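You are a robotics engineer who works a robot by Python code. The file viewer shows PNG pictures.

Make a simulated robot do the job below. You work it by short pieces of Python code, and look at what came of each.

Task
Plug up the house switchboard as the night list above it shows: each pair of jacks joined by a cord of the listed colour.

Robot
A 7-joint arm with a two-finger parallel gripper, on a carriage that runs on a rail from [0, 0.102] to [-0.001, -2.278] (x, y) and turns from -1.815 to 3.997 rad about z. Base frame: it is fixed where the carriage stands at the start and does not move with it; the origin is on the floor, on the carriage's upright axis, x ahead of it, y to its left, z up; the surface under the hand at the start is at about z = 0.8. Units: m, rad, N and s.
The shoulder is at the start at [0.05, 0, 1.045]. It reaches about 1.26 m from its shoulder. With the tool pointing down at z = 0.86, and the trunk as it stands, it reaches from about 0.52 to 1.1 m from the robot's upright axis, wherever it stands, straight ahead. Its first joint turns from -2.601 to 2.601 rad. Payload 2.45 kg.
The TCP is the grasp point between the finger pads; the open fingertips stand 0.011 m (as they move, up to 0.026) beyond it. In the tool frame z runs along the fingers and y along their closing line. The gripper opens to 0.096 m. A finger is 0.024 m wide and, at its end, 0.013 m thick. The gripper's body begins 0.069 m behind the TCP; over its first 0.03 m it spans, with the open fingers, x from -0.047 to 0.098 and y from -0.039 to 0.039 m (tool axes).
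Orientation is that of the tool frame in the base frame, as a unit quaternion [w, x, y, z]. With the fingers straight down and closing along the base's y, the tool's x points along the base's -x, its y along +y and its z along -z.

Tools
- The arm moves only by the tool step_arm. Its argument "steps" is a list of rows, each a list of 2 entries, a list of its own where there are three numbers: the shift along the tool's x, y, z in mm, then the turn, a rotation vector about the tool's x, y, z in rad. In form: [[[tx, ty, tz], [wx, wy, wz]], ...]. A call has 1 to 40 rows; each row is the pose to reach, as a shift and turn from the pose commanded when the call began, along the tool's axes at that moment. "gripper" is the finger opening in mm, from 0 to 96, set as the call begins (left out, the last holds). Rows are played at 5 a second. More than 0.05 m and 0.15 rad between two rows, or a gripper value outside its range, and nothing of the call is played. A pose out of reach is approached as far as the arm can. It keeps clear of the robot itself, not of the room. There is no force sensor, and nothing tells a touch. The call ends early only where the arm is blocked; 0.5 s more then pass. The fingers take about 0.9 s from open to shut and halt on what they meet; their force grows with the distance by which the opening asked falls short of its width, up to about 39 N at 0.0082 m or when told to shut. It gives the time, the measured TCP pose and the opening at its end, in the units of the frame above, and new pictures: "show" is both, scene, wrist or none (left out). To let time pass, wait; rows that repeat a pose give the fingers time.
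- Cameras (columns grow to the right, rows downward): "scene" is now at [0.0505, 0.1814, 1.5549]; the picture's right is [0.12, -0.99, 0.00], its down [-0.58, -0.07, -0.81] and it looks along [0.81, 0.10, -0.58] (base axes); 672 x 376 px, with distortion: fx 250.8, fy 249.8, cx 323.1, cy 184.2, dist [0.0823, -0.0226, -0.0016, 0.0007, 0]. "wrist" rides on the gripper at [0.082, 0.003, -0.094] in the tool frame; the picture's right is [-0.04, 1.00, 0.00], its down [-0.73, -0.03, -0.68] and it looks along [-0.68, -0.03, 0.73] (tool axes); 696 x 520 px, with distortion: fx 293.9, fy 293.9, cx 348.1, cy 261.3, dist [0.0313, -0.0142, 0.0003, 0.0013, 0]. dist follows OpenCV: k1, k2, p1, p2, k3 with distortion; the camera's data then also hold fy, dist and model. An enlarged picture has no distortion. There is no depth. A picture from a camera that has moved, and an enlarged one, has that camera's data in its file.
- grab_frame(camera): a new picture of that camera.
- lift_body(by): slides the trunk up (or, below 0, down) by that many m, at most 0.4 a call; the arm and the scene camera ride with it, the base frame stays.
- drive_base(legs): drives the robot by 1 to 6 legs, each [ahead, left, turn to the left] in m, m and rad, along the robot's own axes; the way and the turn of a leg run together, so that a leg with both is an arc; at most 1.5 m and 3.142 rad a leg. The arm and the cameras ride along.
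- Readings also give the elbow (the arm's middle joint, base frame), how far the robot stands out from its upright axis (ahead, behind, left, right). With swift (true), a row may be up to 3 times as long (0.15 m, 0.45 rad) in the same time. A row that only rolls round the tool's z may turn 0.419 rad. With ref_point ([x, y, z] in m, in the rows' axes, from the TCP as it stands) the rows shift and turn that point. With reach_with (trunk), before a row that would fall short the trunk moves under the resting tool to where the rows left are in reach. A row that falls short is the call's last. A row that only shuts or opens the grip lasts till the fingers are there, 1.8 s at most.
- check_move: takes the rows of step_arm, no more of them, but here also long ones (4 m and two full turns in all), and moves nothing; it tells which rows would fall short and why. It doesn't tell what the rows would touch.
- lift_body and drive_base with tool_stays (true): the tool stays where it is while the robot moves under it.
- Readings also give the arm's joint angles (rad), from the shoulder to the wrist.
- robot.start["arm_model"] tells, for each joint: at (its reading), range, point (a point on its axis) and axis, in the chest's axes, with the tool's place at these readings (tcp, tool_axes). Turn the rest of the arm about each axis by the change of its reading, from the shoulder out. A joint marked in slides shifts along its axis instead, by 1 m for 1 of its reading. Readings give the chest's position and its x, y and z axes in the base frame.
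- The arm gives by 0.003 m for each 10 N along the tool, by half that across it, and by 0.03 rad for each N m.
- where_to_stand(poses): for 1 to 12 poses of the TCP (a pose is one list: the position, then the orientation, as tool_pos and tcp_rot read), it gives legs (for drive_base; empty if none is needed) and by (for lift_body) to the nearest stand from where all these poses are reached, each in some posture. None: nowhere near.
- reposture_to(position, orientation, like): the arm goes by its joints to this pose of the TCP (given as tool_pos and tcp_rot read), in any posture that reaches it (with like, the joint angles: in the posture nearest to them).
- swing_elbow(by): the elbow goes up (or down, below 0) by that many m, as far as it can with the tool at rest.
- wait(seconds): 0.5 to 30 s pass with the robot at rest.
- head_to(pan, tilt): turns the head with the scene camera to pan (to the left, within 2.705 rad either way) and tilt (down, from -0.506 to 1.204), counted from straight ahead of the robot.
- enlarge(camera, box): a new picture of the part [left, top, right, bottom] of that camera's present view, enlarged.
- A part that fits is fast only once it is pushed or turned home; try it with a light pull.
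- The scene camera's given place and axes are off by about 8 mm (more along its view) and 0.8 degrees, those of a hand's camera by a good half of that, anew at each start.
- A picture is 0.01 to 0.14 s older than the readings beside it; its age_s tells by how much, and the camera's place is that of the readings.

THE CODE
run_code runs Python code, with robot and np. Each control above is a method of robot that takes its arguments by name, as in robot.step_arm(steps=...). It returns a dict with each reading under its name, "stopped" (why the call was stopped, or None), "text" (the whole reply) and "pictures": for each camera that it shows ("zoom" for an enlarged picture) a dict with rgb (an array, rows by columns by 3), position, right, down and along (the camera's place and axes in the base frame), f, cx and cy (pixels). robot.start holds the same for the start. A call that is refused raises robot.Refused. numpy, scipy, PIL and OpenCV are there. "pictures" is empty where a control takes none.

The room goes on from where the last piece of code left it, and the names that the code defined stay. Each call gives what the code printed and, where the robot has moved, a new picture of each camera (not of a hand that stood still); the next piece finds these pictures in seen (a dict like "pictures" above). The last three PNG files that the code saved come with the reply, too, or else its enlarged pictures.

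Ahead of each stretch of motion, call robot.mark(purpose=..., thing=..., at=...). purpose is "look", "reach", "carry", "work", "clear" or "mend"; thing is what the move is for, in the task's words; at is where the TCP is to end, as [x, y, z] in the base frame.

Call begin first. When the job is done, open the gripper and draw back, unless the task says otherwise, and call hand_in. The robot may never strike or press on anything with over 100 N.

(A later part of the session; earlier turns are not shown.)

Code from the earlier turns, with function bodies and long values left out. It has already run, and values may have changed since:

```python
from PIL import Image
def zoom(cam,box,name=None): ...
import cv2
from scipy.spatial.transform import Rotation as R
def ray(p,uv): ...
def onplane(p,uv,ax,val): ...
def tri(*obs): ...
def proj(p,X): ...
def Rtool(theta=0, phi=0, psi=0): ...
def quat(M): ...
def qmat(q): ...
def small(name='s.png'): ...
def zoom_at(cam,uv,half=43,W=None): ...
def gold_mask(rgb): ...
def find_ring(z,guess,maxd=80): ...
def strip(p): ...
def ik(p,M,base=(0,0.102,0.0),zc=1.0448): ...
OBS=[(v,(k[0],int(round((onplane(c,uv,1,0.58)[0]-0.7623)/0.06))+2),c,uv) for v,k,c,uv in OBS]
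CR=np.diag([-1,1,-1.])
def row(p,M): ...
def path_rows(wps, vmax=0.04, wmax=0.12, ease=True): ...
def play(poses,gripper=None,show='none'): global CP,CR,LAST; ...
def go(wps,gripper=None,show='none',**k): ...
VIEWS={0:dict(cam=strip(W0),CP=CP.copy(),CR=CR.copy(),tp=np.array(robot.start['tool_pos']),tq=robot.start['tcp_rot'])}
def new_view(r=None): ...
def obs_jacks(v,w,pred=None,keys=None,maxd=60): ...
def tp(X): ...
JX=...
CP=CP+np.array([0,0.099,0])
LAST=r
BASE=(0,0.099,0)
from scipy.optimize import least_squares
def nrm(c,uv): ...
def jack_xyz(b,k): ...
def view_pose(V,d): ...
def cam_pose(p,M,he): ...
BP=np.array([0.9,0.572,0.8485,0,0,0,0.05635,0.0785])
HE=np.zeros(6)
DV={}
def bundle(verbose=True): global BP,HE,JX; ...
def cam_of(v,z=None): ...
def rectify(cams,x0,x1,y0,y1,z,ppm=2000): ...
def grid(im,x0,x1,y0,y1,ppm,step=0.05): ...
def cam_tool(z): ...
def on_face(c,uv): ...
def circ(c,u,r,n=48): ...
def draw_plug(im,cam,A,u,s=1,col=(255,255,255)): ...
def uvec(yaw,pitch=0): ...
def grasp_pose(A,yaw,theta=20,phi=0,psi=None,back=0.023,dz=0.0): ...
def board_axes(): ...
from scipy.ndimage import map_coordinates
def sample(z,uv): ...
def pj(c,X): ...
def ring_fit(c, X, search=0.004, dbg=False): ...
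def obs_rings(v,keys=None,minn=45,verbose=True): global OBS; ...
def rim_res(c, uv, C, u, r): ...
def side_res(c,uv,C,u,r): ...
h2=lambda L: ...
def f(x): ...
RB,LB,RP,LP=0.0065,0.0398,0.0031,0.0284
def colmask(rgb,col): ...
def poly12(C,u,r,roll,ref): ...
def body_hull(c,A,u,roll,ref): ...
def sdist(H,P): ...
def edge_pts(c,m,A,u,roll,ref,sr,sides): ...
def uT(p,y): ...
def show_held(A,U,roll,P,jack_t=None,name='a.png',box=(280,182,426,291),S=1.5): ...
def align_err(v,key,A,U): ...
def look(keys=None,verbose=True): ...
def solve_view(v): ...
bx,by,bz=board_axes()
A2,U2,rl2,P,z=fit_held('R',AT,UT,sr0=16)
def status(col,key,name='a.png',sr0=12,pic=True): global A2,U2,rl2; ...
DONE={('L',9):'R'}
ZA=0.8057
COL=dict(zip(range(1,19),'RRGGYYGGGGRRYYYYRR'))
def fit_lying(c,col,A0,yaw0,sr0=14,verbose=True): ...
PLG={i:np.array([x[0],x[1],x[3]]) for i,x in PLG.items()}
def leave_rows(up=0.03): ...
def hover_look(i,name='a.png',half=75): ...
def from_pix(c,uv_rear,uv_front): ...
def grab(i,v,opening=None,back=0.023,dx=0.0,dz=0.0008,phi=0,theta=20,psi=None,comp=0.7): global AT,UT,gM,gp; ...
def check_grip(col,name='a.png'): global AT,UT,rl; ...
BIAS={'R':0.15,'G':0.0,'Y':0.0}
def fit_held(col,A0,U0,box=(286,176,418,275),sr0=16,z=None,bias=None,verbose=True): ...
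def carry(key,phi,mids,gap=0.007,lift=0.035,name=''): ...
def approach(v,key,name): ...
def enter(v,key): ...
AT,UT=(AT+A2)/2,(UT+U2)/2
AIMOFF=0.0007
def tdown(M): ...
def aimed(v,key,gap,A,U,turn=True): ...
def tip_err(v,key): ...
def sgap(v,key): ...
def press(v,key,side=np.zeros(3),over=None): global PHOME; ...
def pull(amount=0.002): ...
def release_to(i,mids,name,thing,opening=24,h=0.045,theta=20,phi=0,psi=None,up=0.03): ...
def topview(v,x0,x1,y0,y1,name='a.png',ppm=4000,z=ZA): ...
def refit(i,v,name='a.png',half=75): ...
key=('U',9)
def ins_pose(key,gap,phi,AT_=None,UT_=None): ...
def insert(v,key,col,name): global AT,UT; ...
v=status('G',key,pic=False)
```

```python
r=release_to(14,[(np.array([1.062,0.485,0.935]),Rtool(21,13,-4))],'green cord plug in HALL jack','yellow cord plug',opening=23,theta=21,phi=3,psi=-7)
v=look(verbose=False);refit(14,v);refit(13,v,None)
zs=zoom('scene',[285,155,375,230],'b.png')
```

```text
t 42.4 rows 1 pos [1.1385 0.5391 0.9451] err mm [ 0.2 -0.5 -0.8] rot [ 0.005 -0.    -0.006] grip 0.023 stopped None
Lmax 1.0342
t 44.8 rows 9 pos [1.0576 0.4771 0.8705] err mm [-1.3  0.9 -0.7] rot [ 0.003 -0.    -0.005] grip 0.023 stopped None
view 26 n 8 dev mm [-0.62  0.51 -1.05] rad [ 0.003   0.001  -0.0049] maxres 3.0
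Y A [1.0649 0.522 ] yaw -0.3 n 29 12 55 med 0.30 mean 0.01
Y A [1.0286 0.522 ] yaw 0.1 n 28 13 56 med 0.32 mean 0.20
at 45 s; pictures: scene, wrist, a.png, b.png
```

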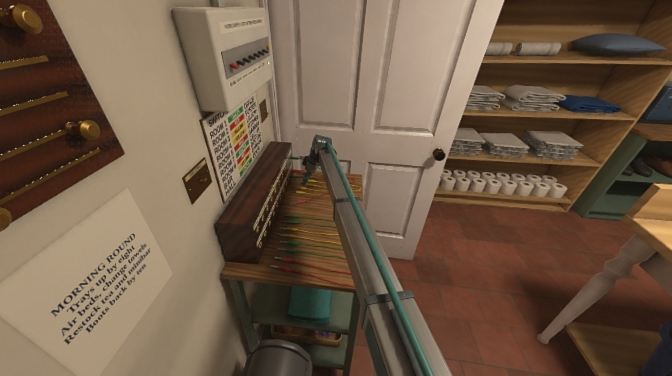

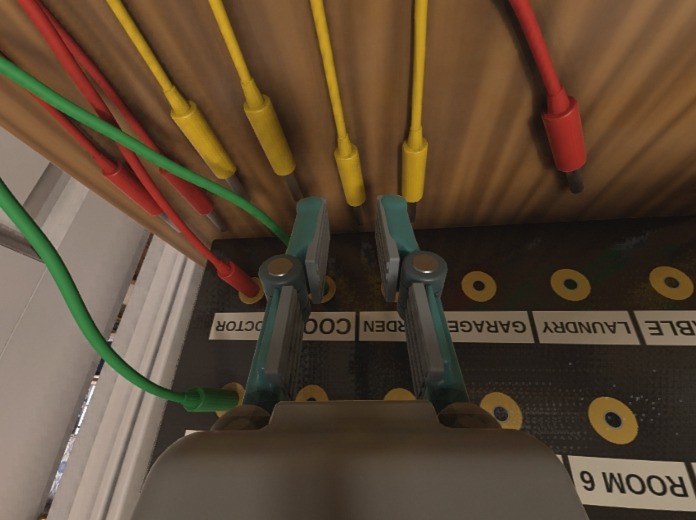

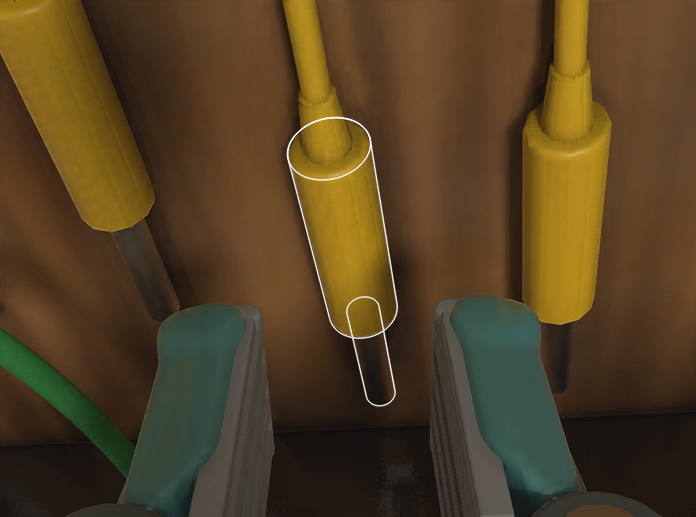

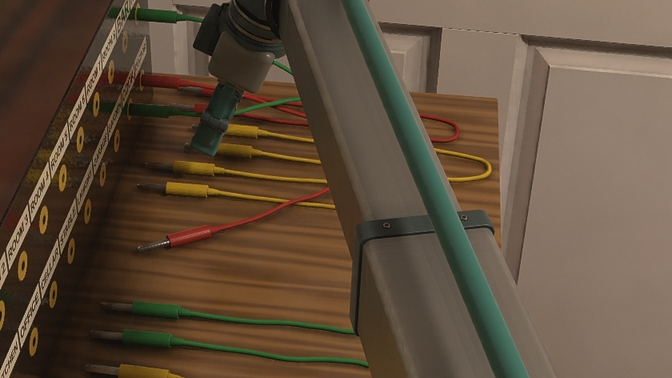

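```python
r=grab(14,v,back=0.022,theta=21,phi=3,psi=-7,dz=0.0005)
v=check_grip('Y')
```

```text
t 46.0 rows 4 pos [1.0631 0.4912 0.8295] err mm [0.2 0.2 0.6] rot [ 0.003  0.002 -0.005] grip 0.023 stopped None
t 46.8 rows 1 pos [1.0629 0.4913 0.8291] err mm [-0.   0.3  0.2] rot [ 0.003  0.002 -0.005] grip 0.0132 stopped None
view 27 n 4 dev mm [-0.27 -0.66  0.35] rad [ 0.003   0.0025 -0.0035] maxres 0.3
expected [-20.43   0.3   32.73]
held A mm [-22.1    0.17  34.45] pitch deg 20.62 yaw 0.12 n 50 29 11 rms 0.50
held A mm [-22.22   0.18  34.57] pitch deg 20.53 yaw 0.13 n 53 29 11 rms 0.49
plug front [1.0678 0.5232 0.8051] axis [0.1227 0.9924 0.0107]
at 47 s; pictures: scene, wrist, a.png
```

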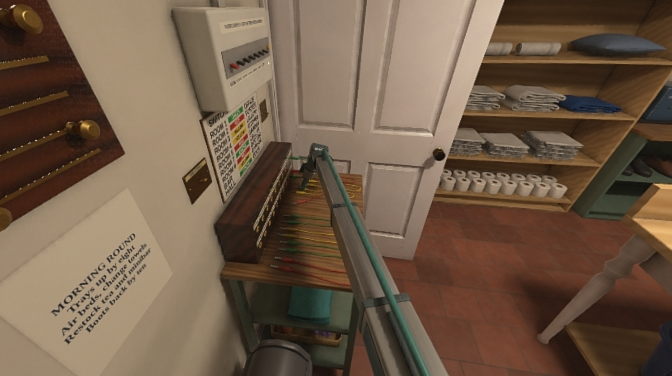

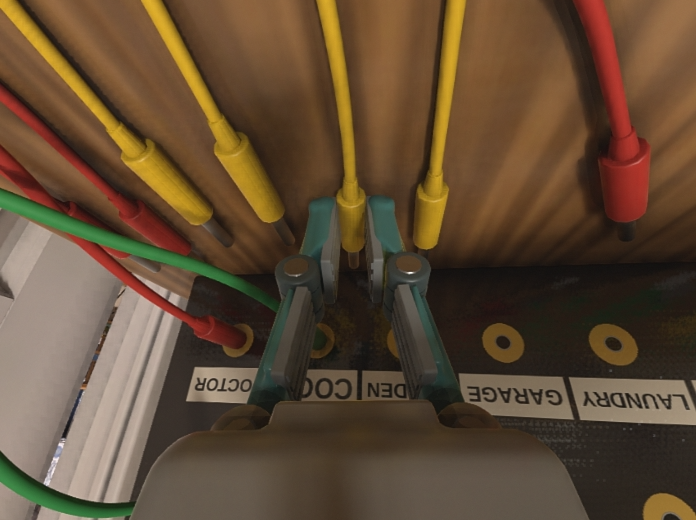

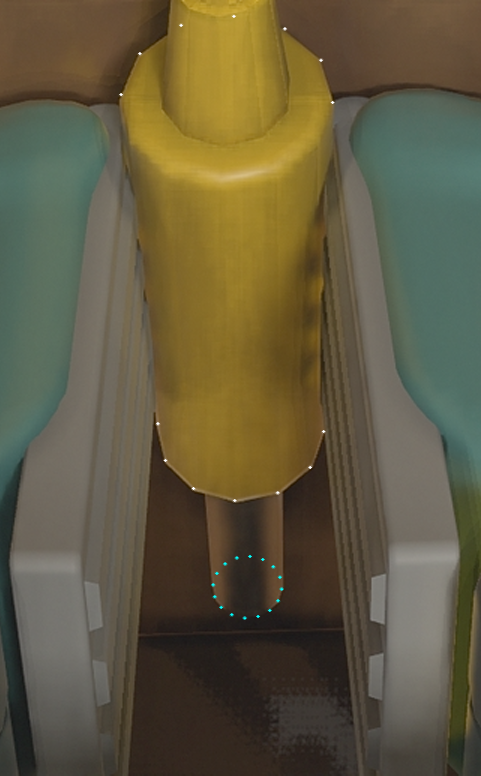

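```python
BIAS['Y']=0.4
AT,UT,rl,P,z=fit_held('Y',AT,UT,sr0=8)
key=('U',8)
r=carry(key,24,[(np.array([1.06,0.485,0.915]),Rtool(21,13,-4))],lift=0.035,name='yellow cord plug to BAR jack')
v=status('Y',key)
print(np.round(tip_err(v,key),2))
```

```text
held A mm [-21.72   0.17  33.92] pitch deg 20.77 yaw 0.09 n 50 29 10 rms 0.51
Lmax 1.042
t 48.8 rows 8 pos [1.087  0.502  0.9478] err mm [-0.3 -1.9 -1. ] rot [ 0.004  0.003 -0.003] grip 0.0132 stopped None
view 28 n 10 dev mm [ 0.22 -1.45 -0.96] rad [ 0.0051  0.0022 -0.0024] maxres 1.2
held A mm [-22.08   0.3   34.61] pitch deg 20.90 yaw 0.21 n 57 29 10 rms 0.26
tip - jack mm (x,y,z) [ 0.66 -7.77 -1.92] axis lean deg (x,z) [0.08 0.12]
shoulder gap mm 36.17 (by first grip fit 36.76)
[ 0.32 -8.36 -0.68]
at 49 s; pictures: scene, wrist, a.png
```

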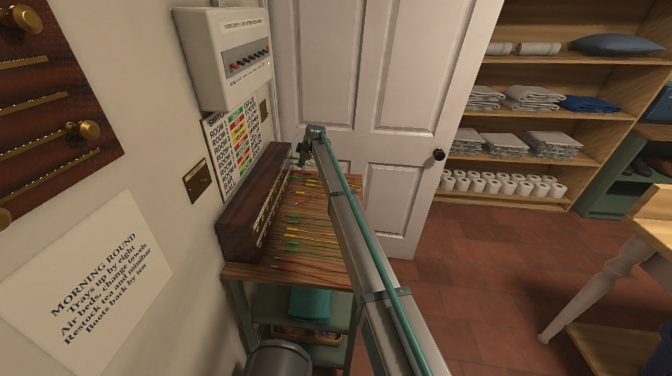

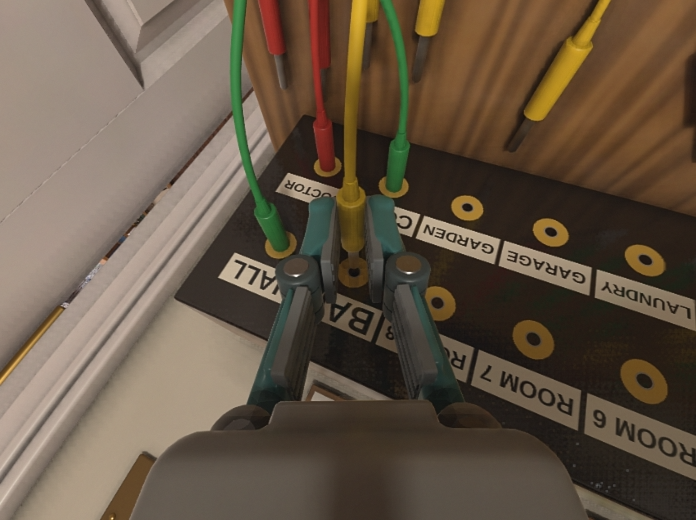

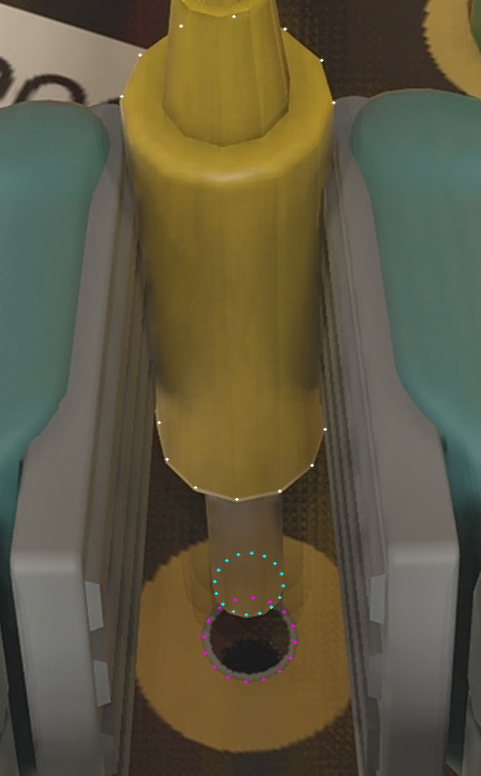

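```python
def status(col,key,name='a.png',sr0=12,pic=True,fit=True):
    global A2,U2,rl2
    v=look(verbose=False);P=None
    p,M=view_pose(VIEWS[v],DV[v])
    near=(JX[key]-(p+M@AT))@by<0.03
    if fit and not(col=='Y' and near): A2,U2,rl2,P,z=fit_held(col,AT,UT,sr0=sr0)
    else: A2,U2=AT.copy(),UT.copy()
    p,M,tip,u,jt=align_err(v,key,A2,U2)
    if pic: show_held(A2,U2,rl2,P,jt,name)
    print('shoulder gap mm %.2f (by first grip fit %.2f)'%(((JX[key]-(p+M@A2))@by)*1000,((JX[key]-(p+M@AT))@by)*1000))
    return v
A2=(A2+AT)/2;U2=(U2+UT)/2
v,ok=insert(v,key,'Y','yellow cord plug into BAR jack')
```

```text
t 49.6 rows 1 pos [1.0876 0.5091 0.9479] err mm [ 0.6 -0.  -1.9] rot [ 0.004  0.003 -0.003] grip 0.0132 stopped None
view 29 n 10 dev mm [ 1.01 -1.42 -1.09] rad [ 0.0044  0.0031 -0.0029] maxres 1.2
tip err [ 0.8  -2.79 -0.18]
t 50.7 rows 3 pos [1.0863 0.5176 0.9479] err mm [ 0.1 -0.3 -2.1] rot [ 0.003  0.001 -0.005] grip 0.0132 stopped None
view 30 n 9 dev mm [ 0.89 -0.64 -0.83] rad [ 0.0013  0.0028 -0.0038] maxres 1.5
tip - jack mm (x,y,z) [ 0.23  6.7  -0.57] axis lean deg (x,z) [ 0.19 -0.01]
shoulder gap mm 21.70 (by first grip fit 21.70)
t 52.3 rows 5 pos [1.0869 0.5411 0.9491] err mm [ 0.7 -5.6 -0.9] rot [-0.004  0.006 -0.006] grip 0.0132 stopped None
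view 31 n 4 dev mm [ 0.57 -5.2  -1.04] rad [-0.0092  0.0026 -0.0062] maxres 2.2
tip - jack mm (x,y,z) [ 0.05 30.68 -1.42] axis lean deg (x,z) [ 0.33 -0.61]
shoulder gap mm -2.28 (by first grip fit -2.28)
at 52 s; pictures: scene, wrist, b.png, a.png
```

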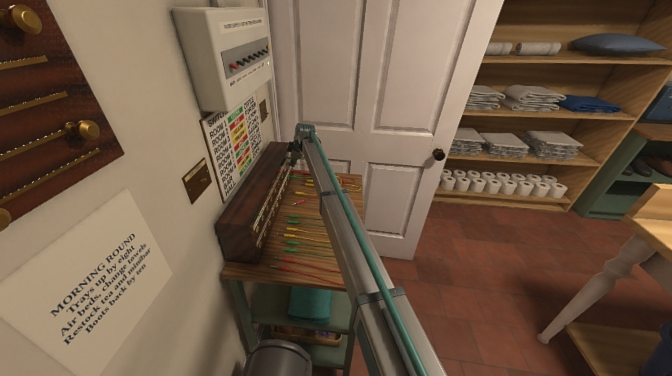

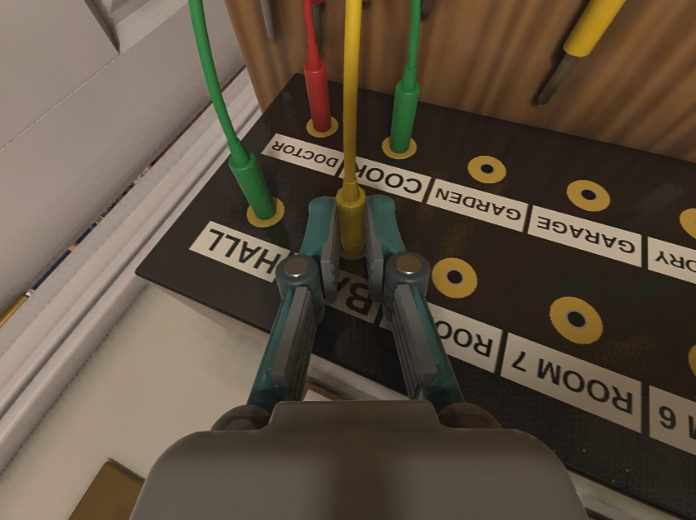

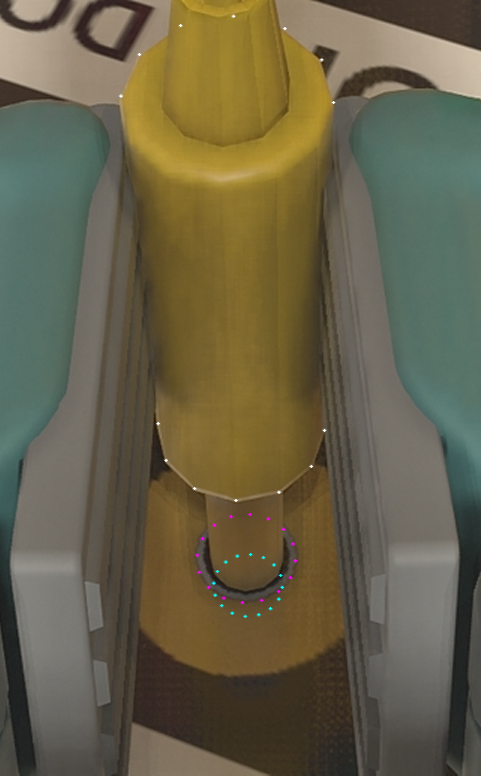

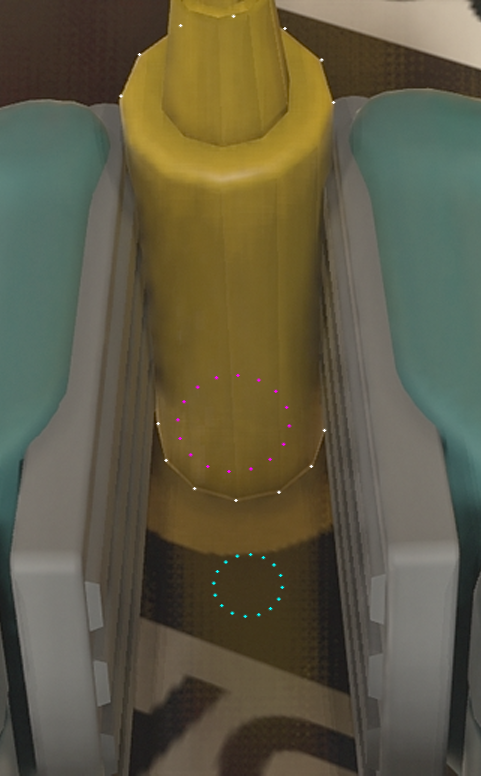

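```python
g0=sgap(v,key)
r=play([(CP+by*0.002,CR)],show='wrist')
v=status('Y',key,name='b.png');g1=sgap(v,key)
PHOME=CP+by*DV[v][1]
r=pull()
v=status('Y',key);g2=sgap(v,key);print(g0,g1,g2)
```

```text
t 52.5 rows 1 pos [1.0869 0.5411 0.9491] err mm [ 0.7 -7.6 -0.9] rot [-0.004  0.006 -0.006] grip 0.0132 stopped None
view 32 n 2 dev mm [ 0.36 -6.4  -1.76] rad [-0.004   0.0054 -0.0054] maxres 0.3
tip - jack mm (x,y,z) [-0.27 31.6  -1.85] axis lean deg (x,z) [ 0.28 -0.32]
shoulder gap mm -3.20 (by first grip fit -3.20)
t 53.2 rows 2 pos [1.087  0.541  0.9489] err mm [ 0.8  0.7 -1.1] rot [-0.002  0.003 -0.004] grip 0.0132 stopped None
view 33 n 7 dev mm [ 0.92  0.03 -0.85] rad [-0.0017  0.0024 -0.0062] maxres 0.9
tip - jack mm (x,y,z) [ 0.41 29.68 -0.76] axis lean deg (x,z) [ 0.32 -0.18]
shoulder gap mm -1.28 (by first grip fit -1.28)
-0.002277716838027954 -0.0032037072255153873 -0.001275928944372605
at 53 s; pictures: scene, wrist, b.png, a.png
```

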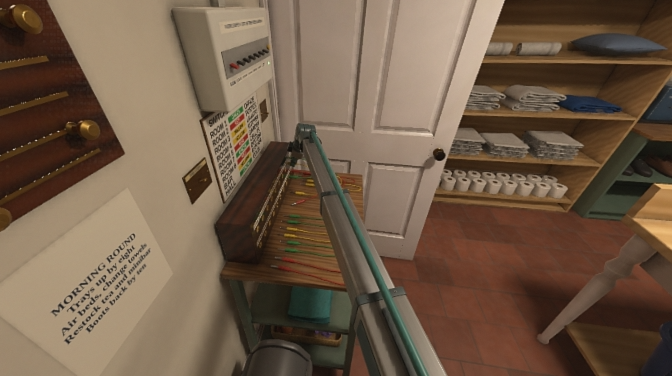

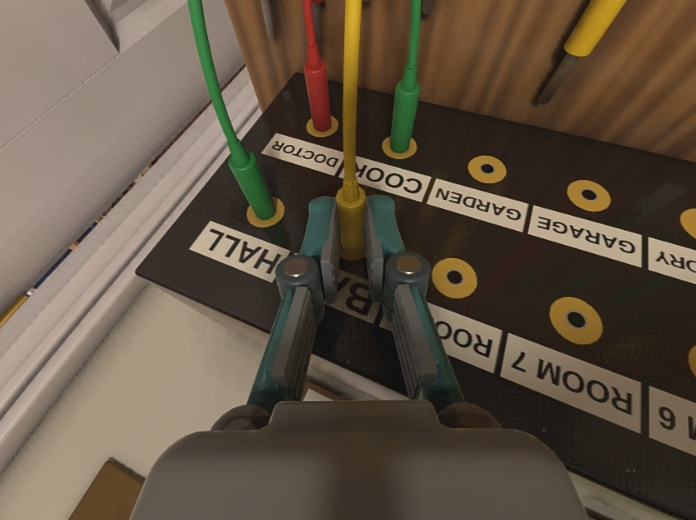

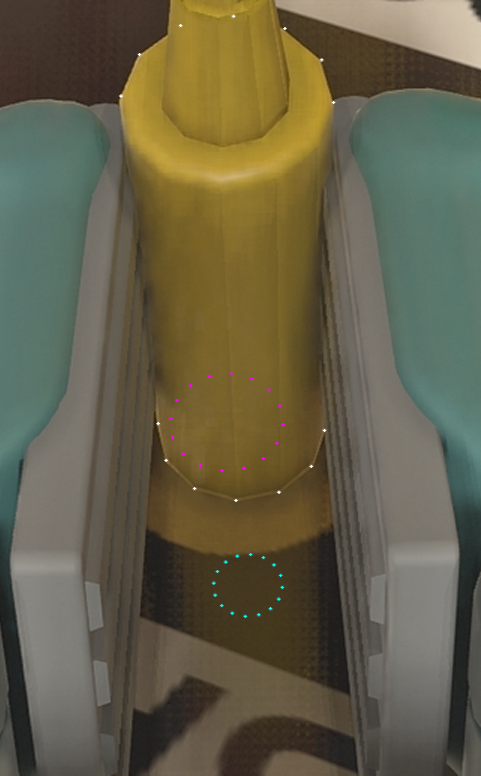

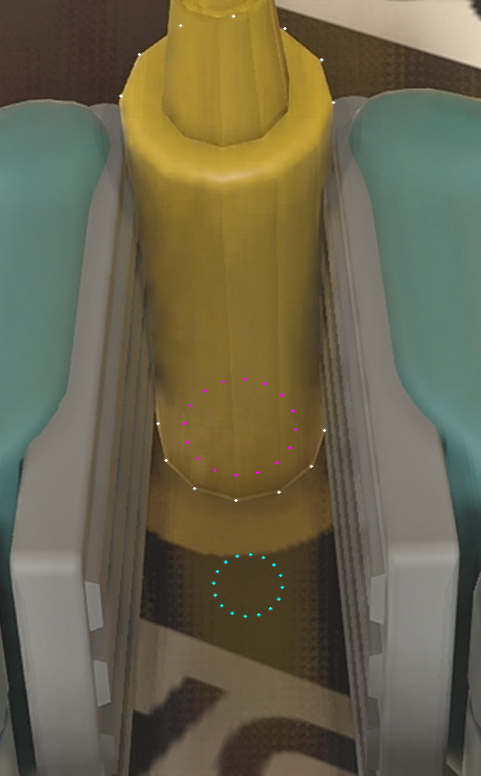

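```python
DONE[key]='Y'
def look(keys=None,verbose=True):
    v,w=new_view();V=VIEWS[v]
    DV[v]=np.r_[V['tp']-V['CP'],R.from_matrix(qmat(V['tq'])@V['CR'].T).as_rotvec()]
    obs_rings(v,keys,verbose=verbose);solve_view(v);return v
def solve_view(v):
    V=VIEWS[v];ob=[o for o in OBS if o[0]==v]
    N=np.array([nrm(o[2],o[3]) for o in ob]).reshape(-1,2);X=np.array([JX[o[1]] for o in ob]).reshape(-1,3)
    def f(d):
        p,M=view_pose(V,d);c,Rc=cam_pose(p,M,HE);Q=(X-c)@Rc
        return np.r_[((Q[:,:2]/Q[:,2:]-N)/0.0004).ravel(),d[:3]/[0.0015,0.004,0.0015],d[3:]/0.005,(p-V['tp'])/0.0008,R.from_matrix(M@qmat(V['tq']).T).as_rotvec()/0.002]
    s=least_squares(f,DV.get(v,np.zeros(6)),x_scale=1e-3,loss='soft_l1',f_scale=2);DV[v]=s.x
    print('view',v,'n',len(ob),'dev mm',np.round(s.x[:3]*1000,2),'rad',np.round(s.x[3:],4),'maxres %.1f'%(np.abs(s.fun[:2*len(ob)]).max() if ob else -1))
refit(13,v,None) if False else None
r=release_to(13,[(np.array([1.04,0.485,0.93]),Rtool(20,8,0))],'yellow cord plug in BAR jack','other yellow cord plug',opening=23)
v=look(verbose=False);refit(13,v)
zs=zoom('scene',[285,155,375,230],'b.png')
```

```text
t 54.0 rows 1 pos [1.0874 0.54   0.9489] err mm [ 1.2 -0.3 -1.1] rot [ 0.     0.002 -0.007] grip 0.0223 stopped None
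Lmax 1.0252
t 56.2 rows 8 pos [1.0276 0.476  0.8709] err mm [-1.1 -0.5  0.2] rot [ 0.005 -0.002  0.   ] grip 0.0223 stopped None
view 34 n 9 dev mm [ 0.62 -0.2  -0.15] rad [ 0.0027  0.0004 -0.0002] maxres 3.4
Y A [1.0224 0.524 ] yaw 12.3 n 23 6 8 med 1.04 mean 0.01
at 56 s; pictures: scene, wrist, a.png, b.png
```

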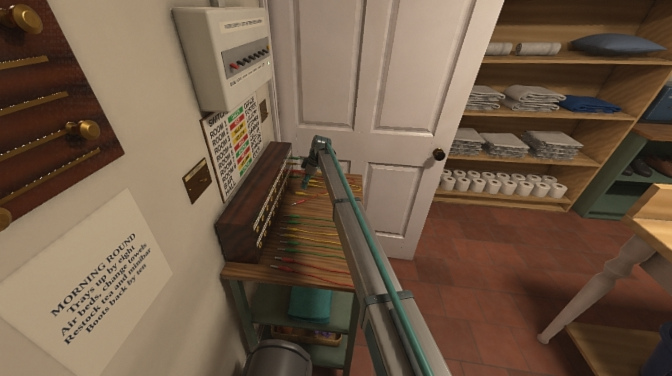

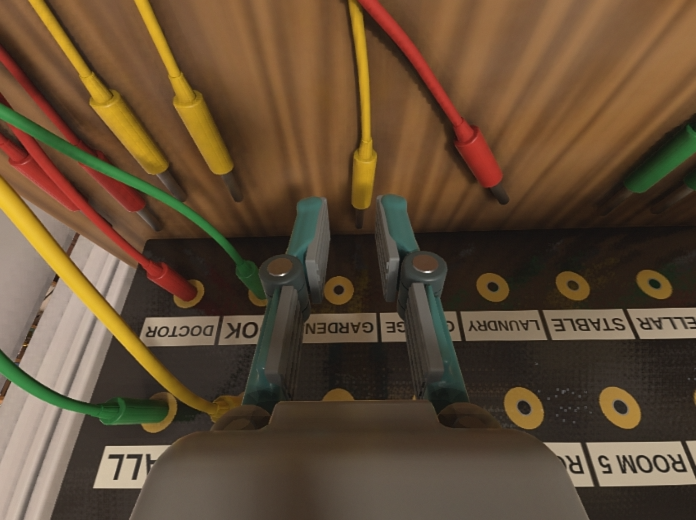

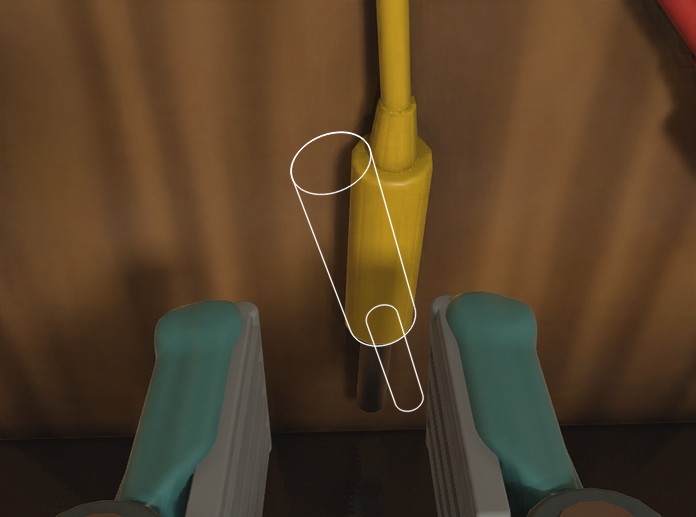

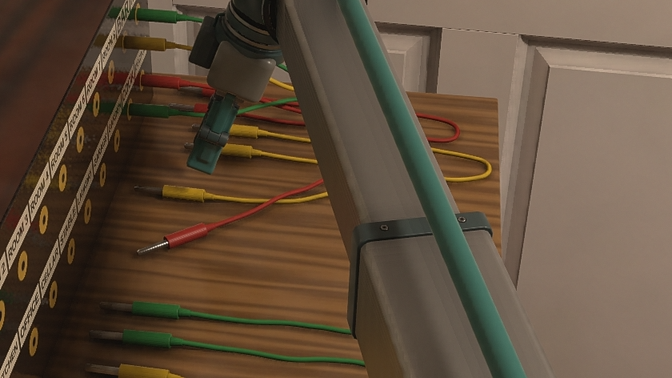

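```python
def coarse(c,col,x0,rx=0.012,ry=0.012,ryaw=20):
    m=(colmask(c['rgb'],col)>0).astype(np.float32);best=(-9,None)
    t=np.linspace(-LB*0.9,-LB*0.1,7);a=np.array([-1,0,1])*RB*0.7
    for yw in x0[2]+np.radians(np.arange(-ryaw,ryaw+.1,4)):
        u=uvec(yw);n=np.array([u[1],-u[0],0])
        ins=np.array([ti*u+ai*n for ti in np.r_[t,-LB,0] for ai in a]+[-(LB+0.008)*u]*4)
        outs=np.array([ti*u+s*n*RB*2.0 for ti in t for s in (-1,1)]+[0.018*u+s*n*0.003 for s in (-1,0,1)]*3+[-(LB+0.016)*u+s*n*RB*1.1 for s in (-1,1)]*2)
        gx,gy=np.meshgrid(np.arange(-rx,rx+1e-6,0.0015),np.arange(-ry,ry+1e-6,0.002))
        A=np.c_[x0[0]+gx.ravel(),x0[1]+gy.ravel(),np.full(gx.size,ZA)]
        def sc(Q):
            q=pj(c,A[:,None,:]+Q[None]);return map_coordinates(m,[q[...,1],q[...,0]],order=1).mean(1)
        s=sc(ins)-0.8*sc(outs)-np.hypot(gx,gy).ravel()*0.5-abs(yw-x0[2])*0.02
        k=s.argmax()
        if s[k]>best[0]: best=(s[k],np.array([A[k,0],A[k,1],yw]))
    return best
def refit(i,v,name='a.png',half=75,rx=0.012,ry=0.012,ryaw=20):
    cw=cam_of(v);A=np.array([PLG[i][0],PLG[i][1],ZA]);u=uvec(PLG[i][2])
    z=zoom_at('wrist',proj(cw,A-0.015*u)[0],half);c=cam_of(v,z)
    sc,x0=coarse(c,COL[i],PLG[i],rx,ry,ryaw);print(i,'score %.2f'%sc,end=' ')
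    x=fit_lying(c,COL[i],x0,x0[2],sr0=20)
    im=z['rgb'].copy()
    if x is not None:
        PLG[i]=x[:3];draw_plug(im,c,np.array([x[0],x[1],ZA]),uvec(x[2]))
    if name: Image.fromarray(im).save(name)
    return sc
PLG[13]=np.array([1.025,0.523,0]);sc=refit(13,v,'b.png');refit(11,v,None)
assert sc>0.75 and abs(PLG[13][0]-1.0225)<0.003 and abs(PLG[13][2])<0.1
r=grab(13,v,back=0.022)
v=check_grip('Y')
```

```text
13 score 1.00 Y A [1.0231 0.524 ] yaw -2.9 n 28 12 53 med 0.23 mean 0.15
11 score 1.00 R A [0.9459 0.5059] yaw 38.2 n 36 14 56 med 0.93 mean 0.93
t 57.4 rows 4 pos [1.0209 0.494  0.8289] err mm [-0.3 -0.1  0.5] rot [ 0.002  0.002 -0.   ] grip 0.0223 stopped None
t 58.1 rows 1 pos [1.0209 0.494  0.8287] err mm [-0.3 -0.1  0.3] rot [ 0.004  0.    -0.   ] grip 0.0128 stopped None
view 35 n 6 dev mm [ 0.69 -0.2   0.14] rad [0.0032 0.0004 0.0007] maxres 0.8
expected [-20.57   0.3   31.61]
held A mm [-20.1    0.09  31.5 ] pitch deg 20.84 yaw -0.19 n 38 43 6 rms 0.38
held A mm [-20.07   0.1   31.48] pitch deg 20.86 yaw -0.18 n 37 43 7 rms 0.39
plug front [1.0233 0.5236 0.8059] axis [ 0.0536  0.9985 -0.0118]
at 58 s; pictures: scene, wrist, b.png, a.png
```

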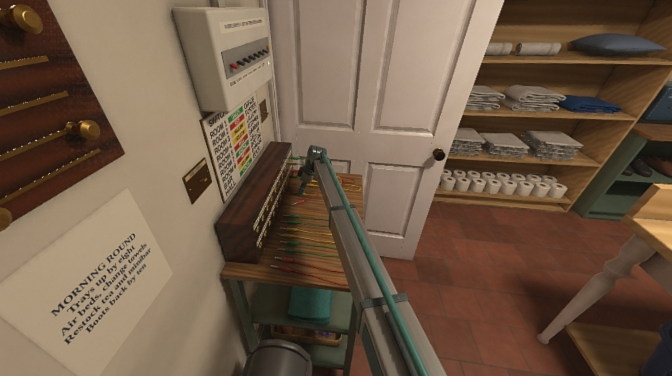

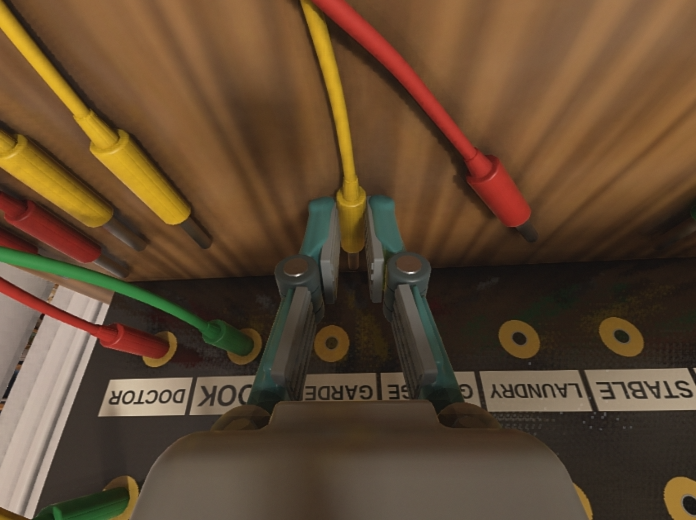

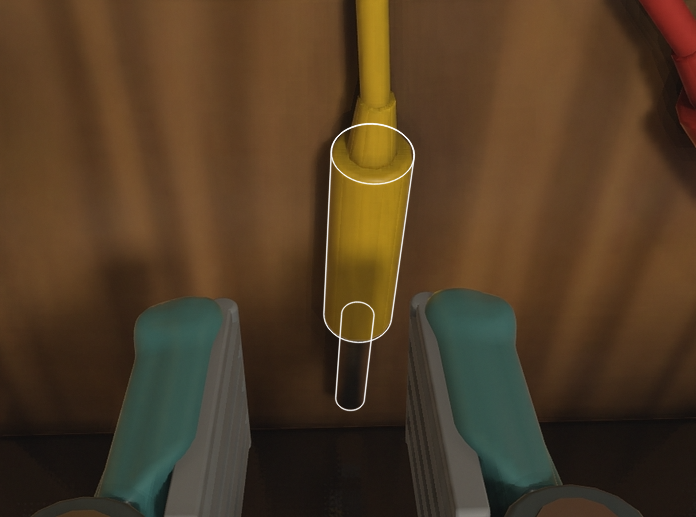

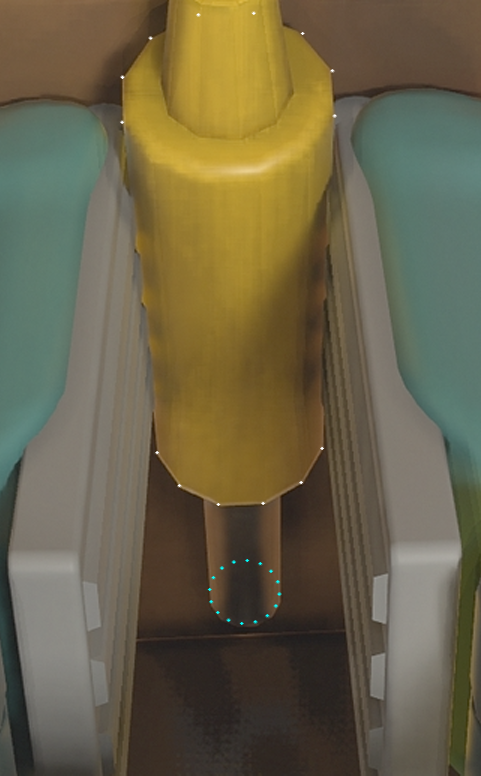

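```python
key=('L',6)
r=carry(key,0,[],lift=0.03,name='yellow cord plug to GARAGE jack')
v=status('Y',key)
print(np.round(tip_err(v,key),2))
```

```text
Lmax 1.0188
t 59.6 rows 5 pos [0.9834 0.5063 0.8711] err mm [-1.5  0.1  0.1] rot [ 0.002  0.004 -0.003] grip 0.0128 stopped None
view 36 n 12 dev mm [-0.17 -0.24 -0.75] rad [ 0.0009  0.0036 -0.001 ] maxres 2.2
held A mm [-19.88   0.09  31.58] pitch deg 21.38 yaw -0.21 n 48 43 13 rms 0.31
tip - jack mm (x,y,z) [-0.17 -7.37 -1.82] axis lean deg (x,z) [ 0.09 -0.47]
shoulder gap mm 35.77 (by first grip fit 35.62)
[-0.19 -7.22 -0.7 ]
at 60 s; pictures: scene, wrist, a.png
```

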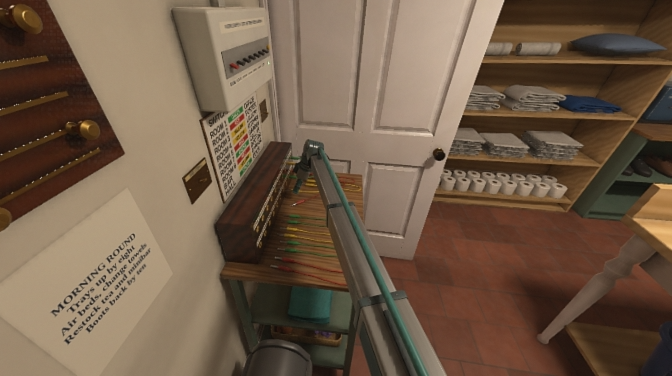

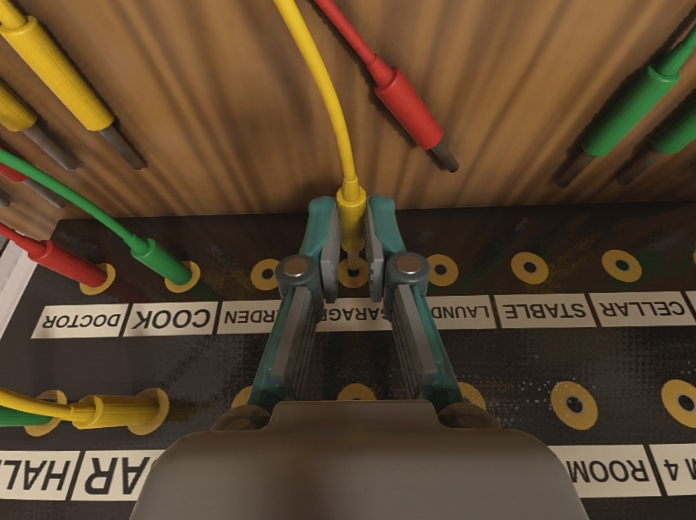

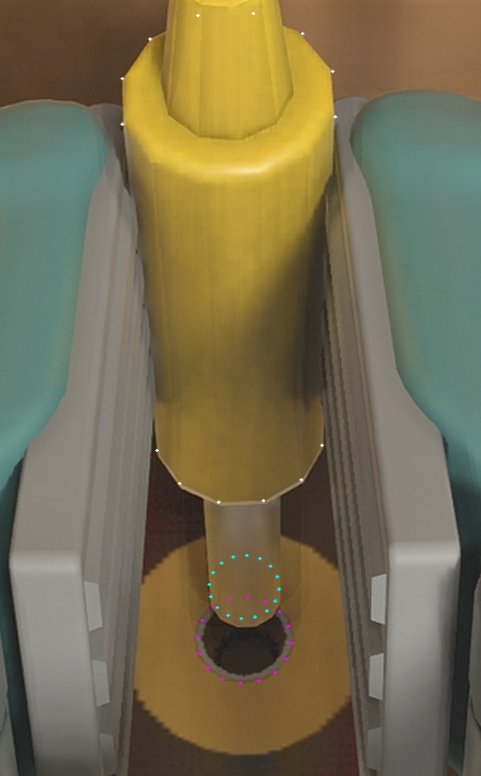

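```python
def fit_tip(col,A,U,roll,P,z):
    c=cam_tool(z);ref=np.array([0,1.,0]);b=BIAS[col]
    L=cv2.GaussianBlur(z['rgb'].astype(np.float32).mean(2),(0,0),0.9)
    q=pj(c,circ(A+LP*U,U,RP,96));cen=q.mean(0);TP=[]
    for p in q:
        n=(p-cen)/np.linalg.norm(p-cen)
        if n[1]<0.85: continue
        d=np.arange(-9,9.01,0.5);s=p+d[:,None]*n;pr=map_coordinates(L,[s[:,1],s[:,0]],order=1);g=-np.gradient(pr)
        k=g.argmax()
        if g[k]>1.0: TP.append(s[k])
    if len(TP)<6: print('no tip edge');return A,U
    TP=np.array(TP);x0=np.r_[A,np.arctan2(U[2],-U[0]),np.arcsin(U[1]),roll]
    def tres(x):
        u=uT(x[3],x[4]);H=cv2.convexHull(pj(c,circ(x[:3]+LP*u,u,RP*0.985,48)).astype(np.float32))[:,0].astype(float);return sdist(H,TP)
    f=lambda x:np.r_[sdist(body_hull(c,x[:3],uT(x[3],x[4]),x[5],ref)[0],P)+b,2*tres(x),(x[:3]-x0[:3])/0.002,(x[3]-x0[3])/0.05,(x[4]-x0[4])/0.02]
    s=least_squares(f,x0,x_scale=[1e-3,1e-3,1e-3,.02,.02,.1],loss='soft_l1',f_scale=1.0);x=s.x
    print('tip edge off %.1f px (sd %.1f) -> %.1f;'%(np.median(tres(x0)),np.std(tres(x0)),np.median(tres(x))),'A',np.round(x[:3]*1000,2),'pitch %.2f yaw %.2f'%tuple(np.degrees(x[3:5])))
    return x[:3],uT(x[3],x[4])
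def lineup(col,key,name='a.png'):
    global A2,U2,rl2,AT,UT
    v=look(verbose=False)
    A2,U2,rl2,P,z=fit_held(col,AT,UT,sr0=14)
    A2,U2=fit_tip(col,A2,U2,rl2,P,z);AT,UT=A2.copy(),U2.copy()
    p,M,tip,u,jt=align_err(v,key,A2,U2);show_held(A2,U2,rl2,P,jt,name);print('aim err',np.round(tip_err(v,key),2));return v
def press(v,key,side=np.zeros(3),over=None):
    global PHOME
    rad=np.linalg.norm(JX[key][:2]-[0.05,0.099])
    over=over or 0.003+0.005*(rad/1.2)**2
    rem=sgap(v,key)+0.0006;p0=CP+side
    PHOME=p0+by*(rem+DV[v][1])
    tot=rem+over+DV[v][1]
    return play([(p0+by*tot*f,CR) for f in (0.18,0.42,0.66,0.86,1.0)],show='wrist')
v=lineup('Y',key,'c.png')
v,ok=insert(v,key,'Y','yellow cord plug into GARAGE jack')
```

```text
view 37 n 12 dev mm [-0.18 -0.24 -0.74] rad [ 0.0007  0.0036 -0.001 ] maxres 2.2
held A mm [-19.78   0.08  31.49] pitch deg 21.46 yaw -0.22 n 48 43 14 rms 0.34
tip edge off 6.9 px (sd 0.6) -> 0.3; A [-21.01   0.09  32.6 ] pitch 19.80 yaw -0.17
tip - jack mm (x,y,z) [-0.2  -5.96 -1.59] axis lean deg (x,z) [0.05 1.1 ]
aim err [-0.19 -5.96 -0.89]
t 60.1 rows 1 pos [0.9841 0.5091 0.8713] err mm [-1.  -0.3 -0.5] rot [ 0.003  0.003 -0.003] grip 0.0128 stopped None
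view 38 n 11 dev mm [ 0.45 -0.87 -0.86] rad [ 0.002   0.0034 -0.0009] maxres 2.1
tip err [ 0.62 -3.4  -0.04]
t 61.2 rows 3 pos [0.9842 0.5191 0.8705] err mm [-0.2  0.3 -1.4] rot [-0.     0.003 -0.001] grip 0.0128 stopped None
view 39 n 11 dev mm [ 0.71 -0.28 -0.81] rad [ 0.0011  0.0035 -0.0004] maxres 1.5
tip - jack mm (x,y,z) [ 0.23  6.58 -0.7 ] axis lean deg (x,z) [0.02 1.12]
shoulder gap mm 21.82 (by first grip fit 21.82)
t 62.7 rows 5 pos [0.9843 0.5412 0.8726] err mm [-0.1 -6.5  0.7] rot [-0.01   0.001 -0.003] grip 0.0128 stopped None
view 40 n 11 dev mm [ 0.33 -6.04 -0.11] rad [-0.0095  0.0035 -0.0036] maxres 2.9
tip - jack mm (x,y,z) [ 0.03 29.52 -0.63] axis lean deg (x,z) [0.2  0.51]
shoulder gap mm -1.12 (by first grip fit -1.12)
at 63 s; pictures: scene, wrist, c.png, b.png, a.png
```

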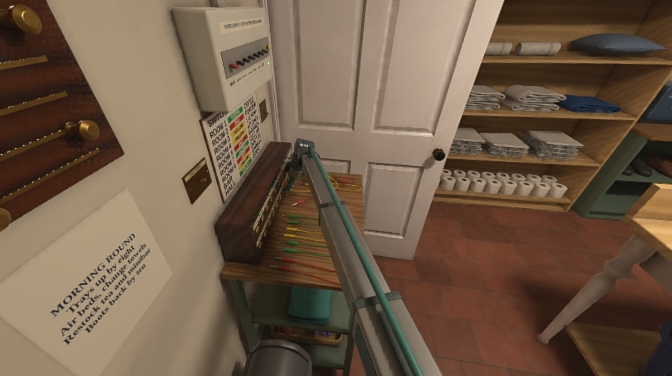

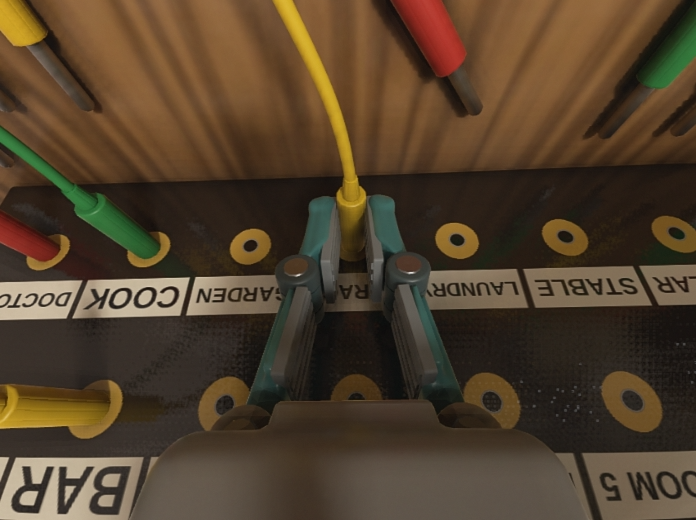

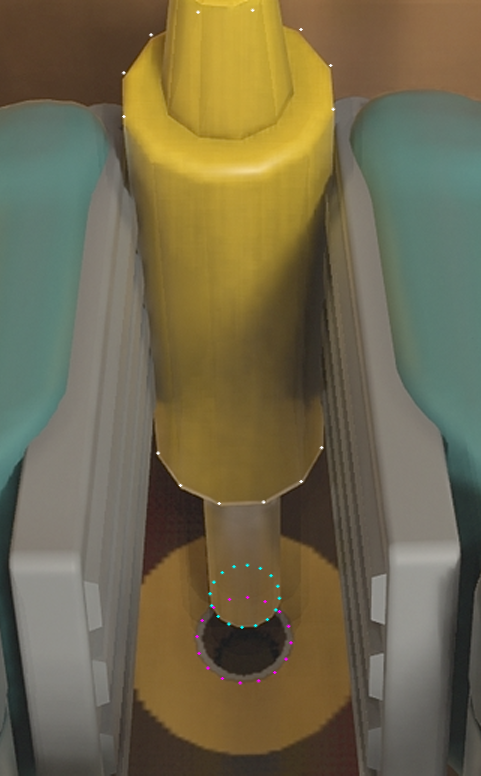

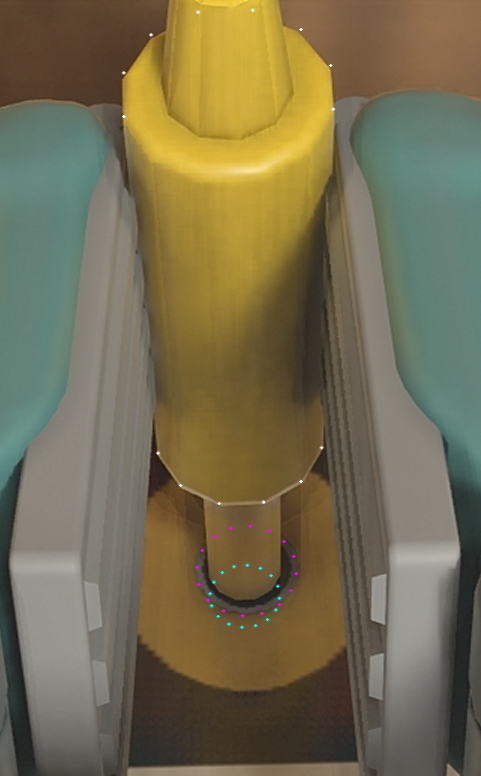

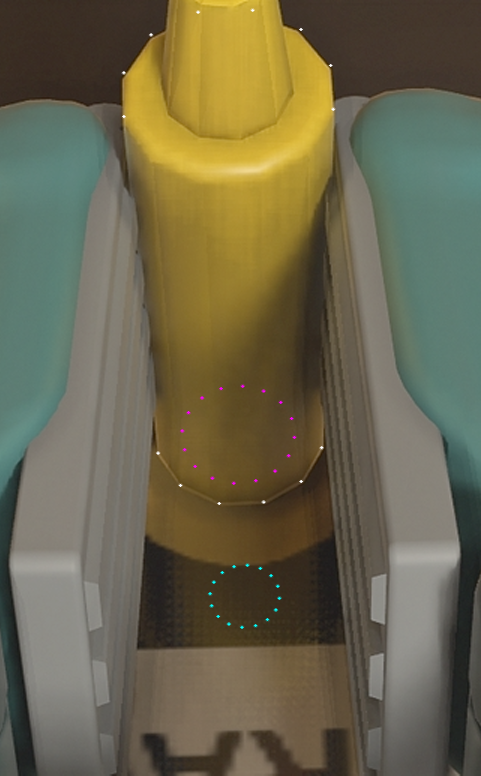

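```python
def band(col=None):
    # width (zoom px) of brass ring seen beyond the plug's shoulder
    z=zoom('wrist',[280,182,426,291]);c=cam_tool(z)
    q=pj(c,circ(A2,U2,RB,96));k=q[:,1].argmax();u0,v0=q[k]
    im=z['rgb'].astype(float);pr=im[int(v0)+8:int(v0)+90,int(u0)-8:int(u0)+9,0].mean(1)
    g=np.gradient(cv2.GaussianBlur(pr[:,None],(0,0),1.5)[:,0]);return (g.argmin()+int(v0)+8)*1.5,v0*1.5
def finish(key,col,extra=0.0015):
    global PHOME
    b0=band();t0=np.array(LAST['tool_pos'])
    if extra:
        r=play([(CP+by*extra,CR)],show='wrist');b1=band();print('moved',np.round((np.array(r['tool_pos'])-t0)*1000,1))
    else: b1=b0
    v=look(verbose=False);PHOME=CP+by*DV[v][1]
    r=pull(0.0022);v=status(col,key,pic=False);b2=band()
    print('ring edge / shoulder px',np.round(b0),np.round(b1),np.round(b2))
    return v,b2[0]-b1[0]<=3.1
v,ok=finish(key,'Y');print(ok)
z=zoom('wrist',[350,0,520,130],'a.png')
```

```text
t 63.0 rows 1 pos [0.9843 0.5412 0.8726] err mm [-0.1 -8.   0.7] rot [-0.01   0.001 -0.003] grip 0.0128 stopped None
moved [0. 0. 0.]
view 41 n 11 dev mm [ 0.38 -7.55 -0.1 ] rad [-0.0094  0.0037 -0.0033] maxres 2.2
t 63.8 rows 2 pos [0.9844 0.5409 0.8721] err mm [-0.   1.4  0.2] rot [ 0.001  0.001 -0.002] grip 0.0128 stopped None
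view 42 n 11 dev mm [ 0.4   1.97 -0.53] rad [-0.0001  0.0024 -0.0019] maxres 2.8
tip - jack mm (x,y,z) [ 0.03 29.49 -0.49] axis lean deg (x,z) [0.1  1.05]
shoulder gap mm -1.10 (by first grip fit -1.10)
ring edge / shoulder px [564. 505.] [564. 505.] [567. 505.]
True
at 64 s; pictures: scene, wrist, a.png
```

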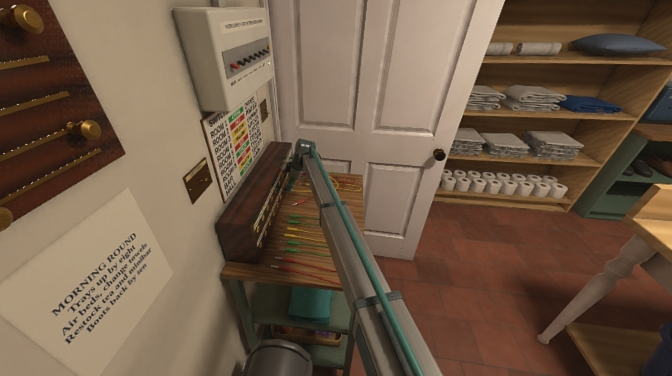

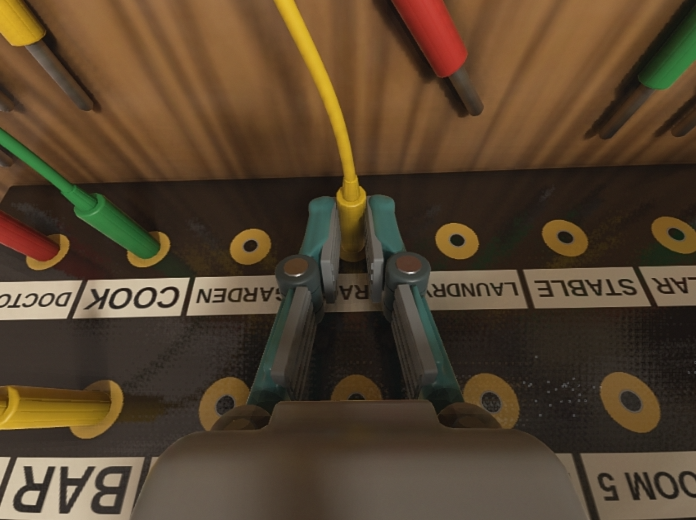

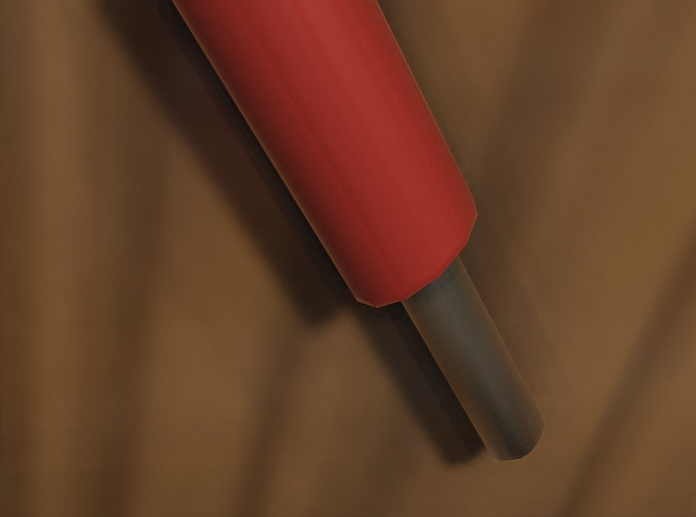

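```python
DONE[key]='Y'
def fit_free(cs,col,x0,sr0=20,verbose=True):
    # x0: A(3), yaw, pitch ; several cameras
    ms=[colmask(c['rgb'],col) for c in cs];ref=np.array([0,0,1.]);best=None
    for roll in (0,np.pi/18,np.pi/9):
        x=np.r_[x0,roll]
        for sr in (sr0,sr0/2,5):
            Ps=[edge_pts(c,m,x[:3],uvec(x[3],x[4]),x[5],ref,sr,True)[0] for c,m in zip(cs,ms)]
            f=lambda x:np.concatenate([sdist(body_hull(c,x[:3],uvec(x[3],x[4]),x[5],ref)[0],P)+BIAS[col]*0.6 for c,P in zip(cs,Ps) if len(P)]+[(x[:3]-x0[:3])/0.01,(x[3:5]-x0[3:5])/0.2])
            s=least_squares(f,x,x_scale=[1e-3,1e-3,1e-3,.02,.02,.1],loss='soft_l1',f_scale=1.0);x=s.x
        n=sum(len(P) for P in Ps)
        if best is None or s.cost/n<best[0]: best=(s.cost/n,x,n,s)
    _,x,n,s=best
    if verbose: print(col,'A',np.round(x[:3],4),'yaw %.1f pitch %.1f'%tuple(np.degrees(x[3:5])),'n',n,'med %.2f'%np.sqrt(np.median(s.fun[:n]**2)))
    return x
c36=cam_of(36);c36=dict(c36,rgb=VIEWS[36]['rgb'])
print(from_pix(c36,(388,82),(428,136)))
c=cam_of(v,z);A=onplane(c,(405,228),2,0.808);print(A)
x=fit_free([c],'R',np.r_[A,np.radians(22),-0.08],sr0=40)
im=z['rgb'].copy();draw_plug(im,c,x[:3],uvec(x[3],x[4]));Image.fromarray(im).save('a.png')
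cw=cam_of(v)
for uv in ((345,160),(330,100),(305,45),(285,0)): print([onplane(cw,uv,2,zz) for zz in (0.848,0.84)])
zs=zoom('scene',[280,165,370,230],'b.png')
```

```text
(array([0.945 , 0.504 , 0.8057]), np.float64(0.6752004281124753))
[0.9453 0.5018 0.808 ]
R A [0.9438 0.5041 0.8077] yaw 39.6 pitch 0.4 n 153 med 0.15
[array([0.9863, 0.5127, 0.848 ]), array([0.9866, 0.5206, 0.84  ])]
[array([0.9898, 0.4892, 0.848 ]), array([0.9904, 0.4948, 0.84  ])]
[array([0.9947, 0.4744, 0.848 ]), array([0.9958, 0.4786, 0.84  ])]
[array([0.9977, 0.4653, 0.848 ]), array([0.9991, 0.4686, 0.84  ])]
at 64 s; pictures: a.png, b.png
```

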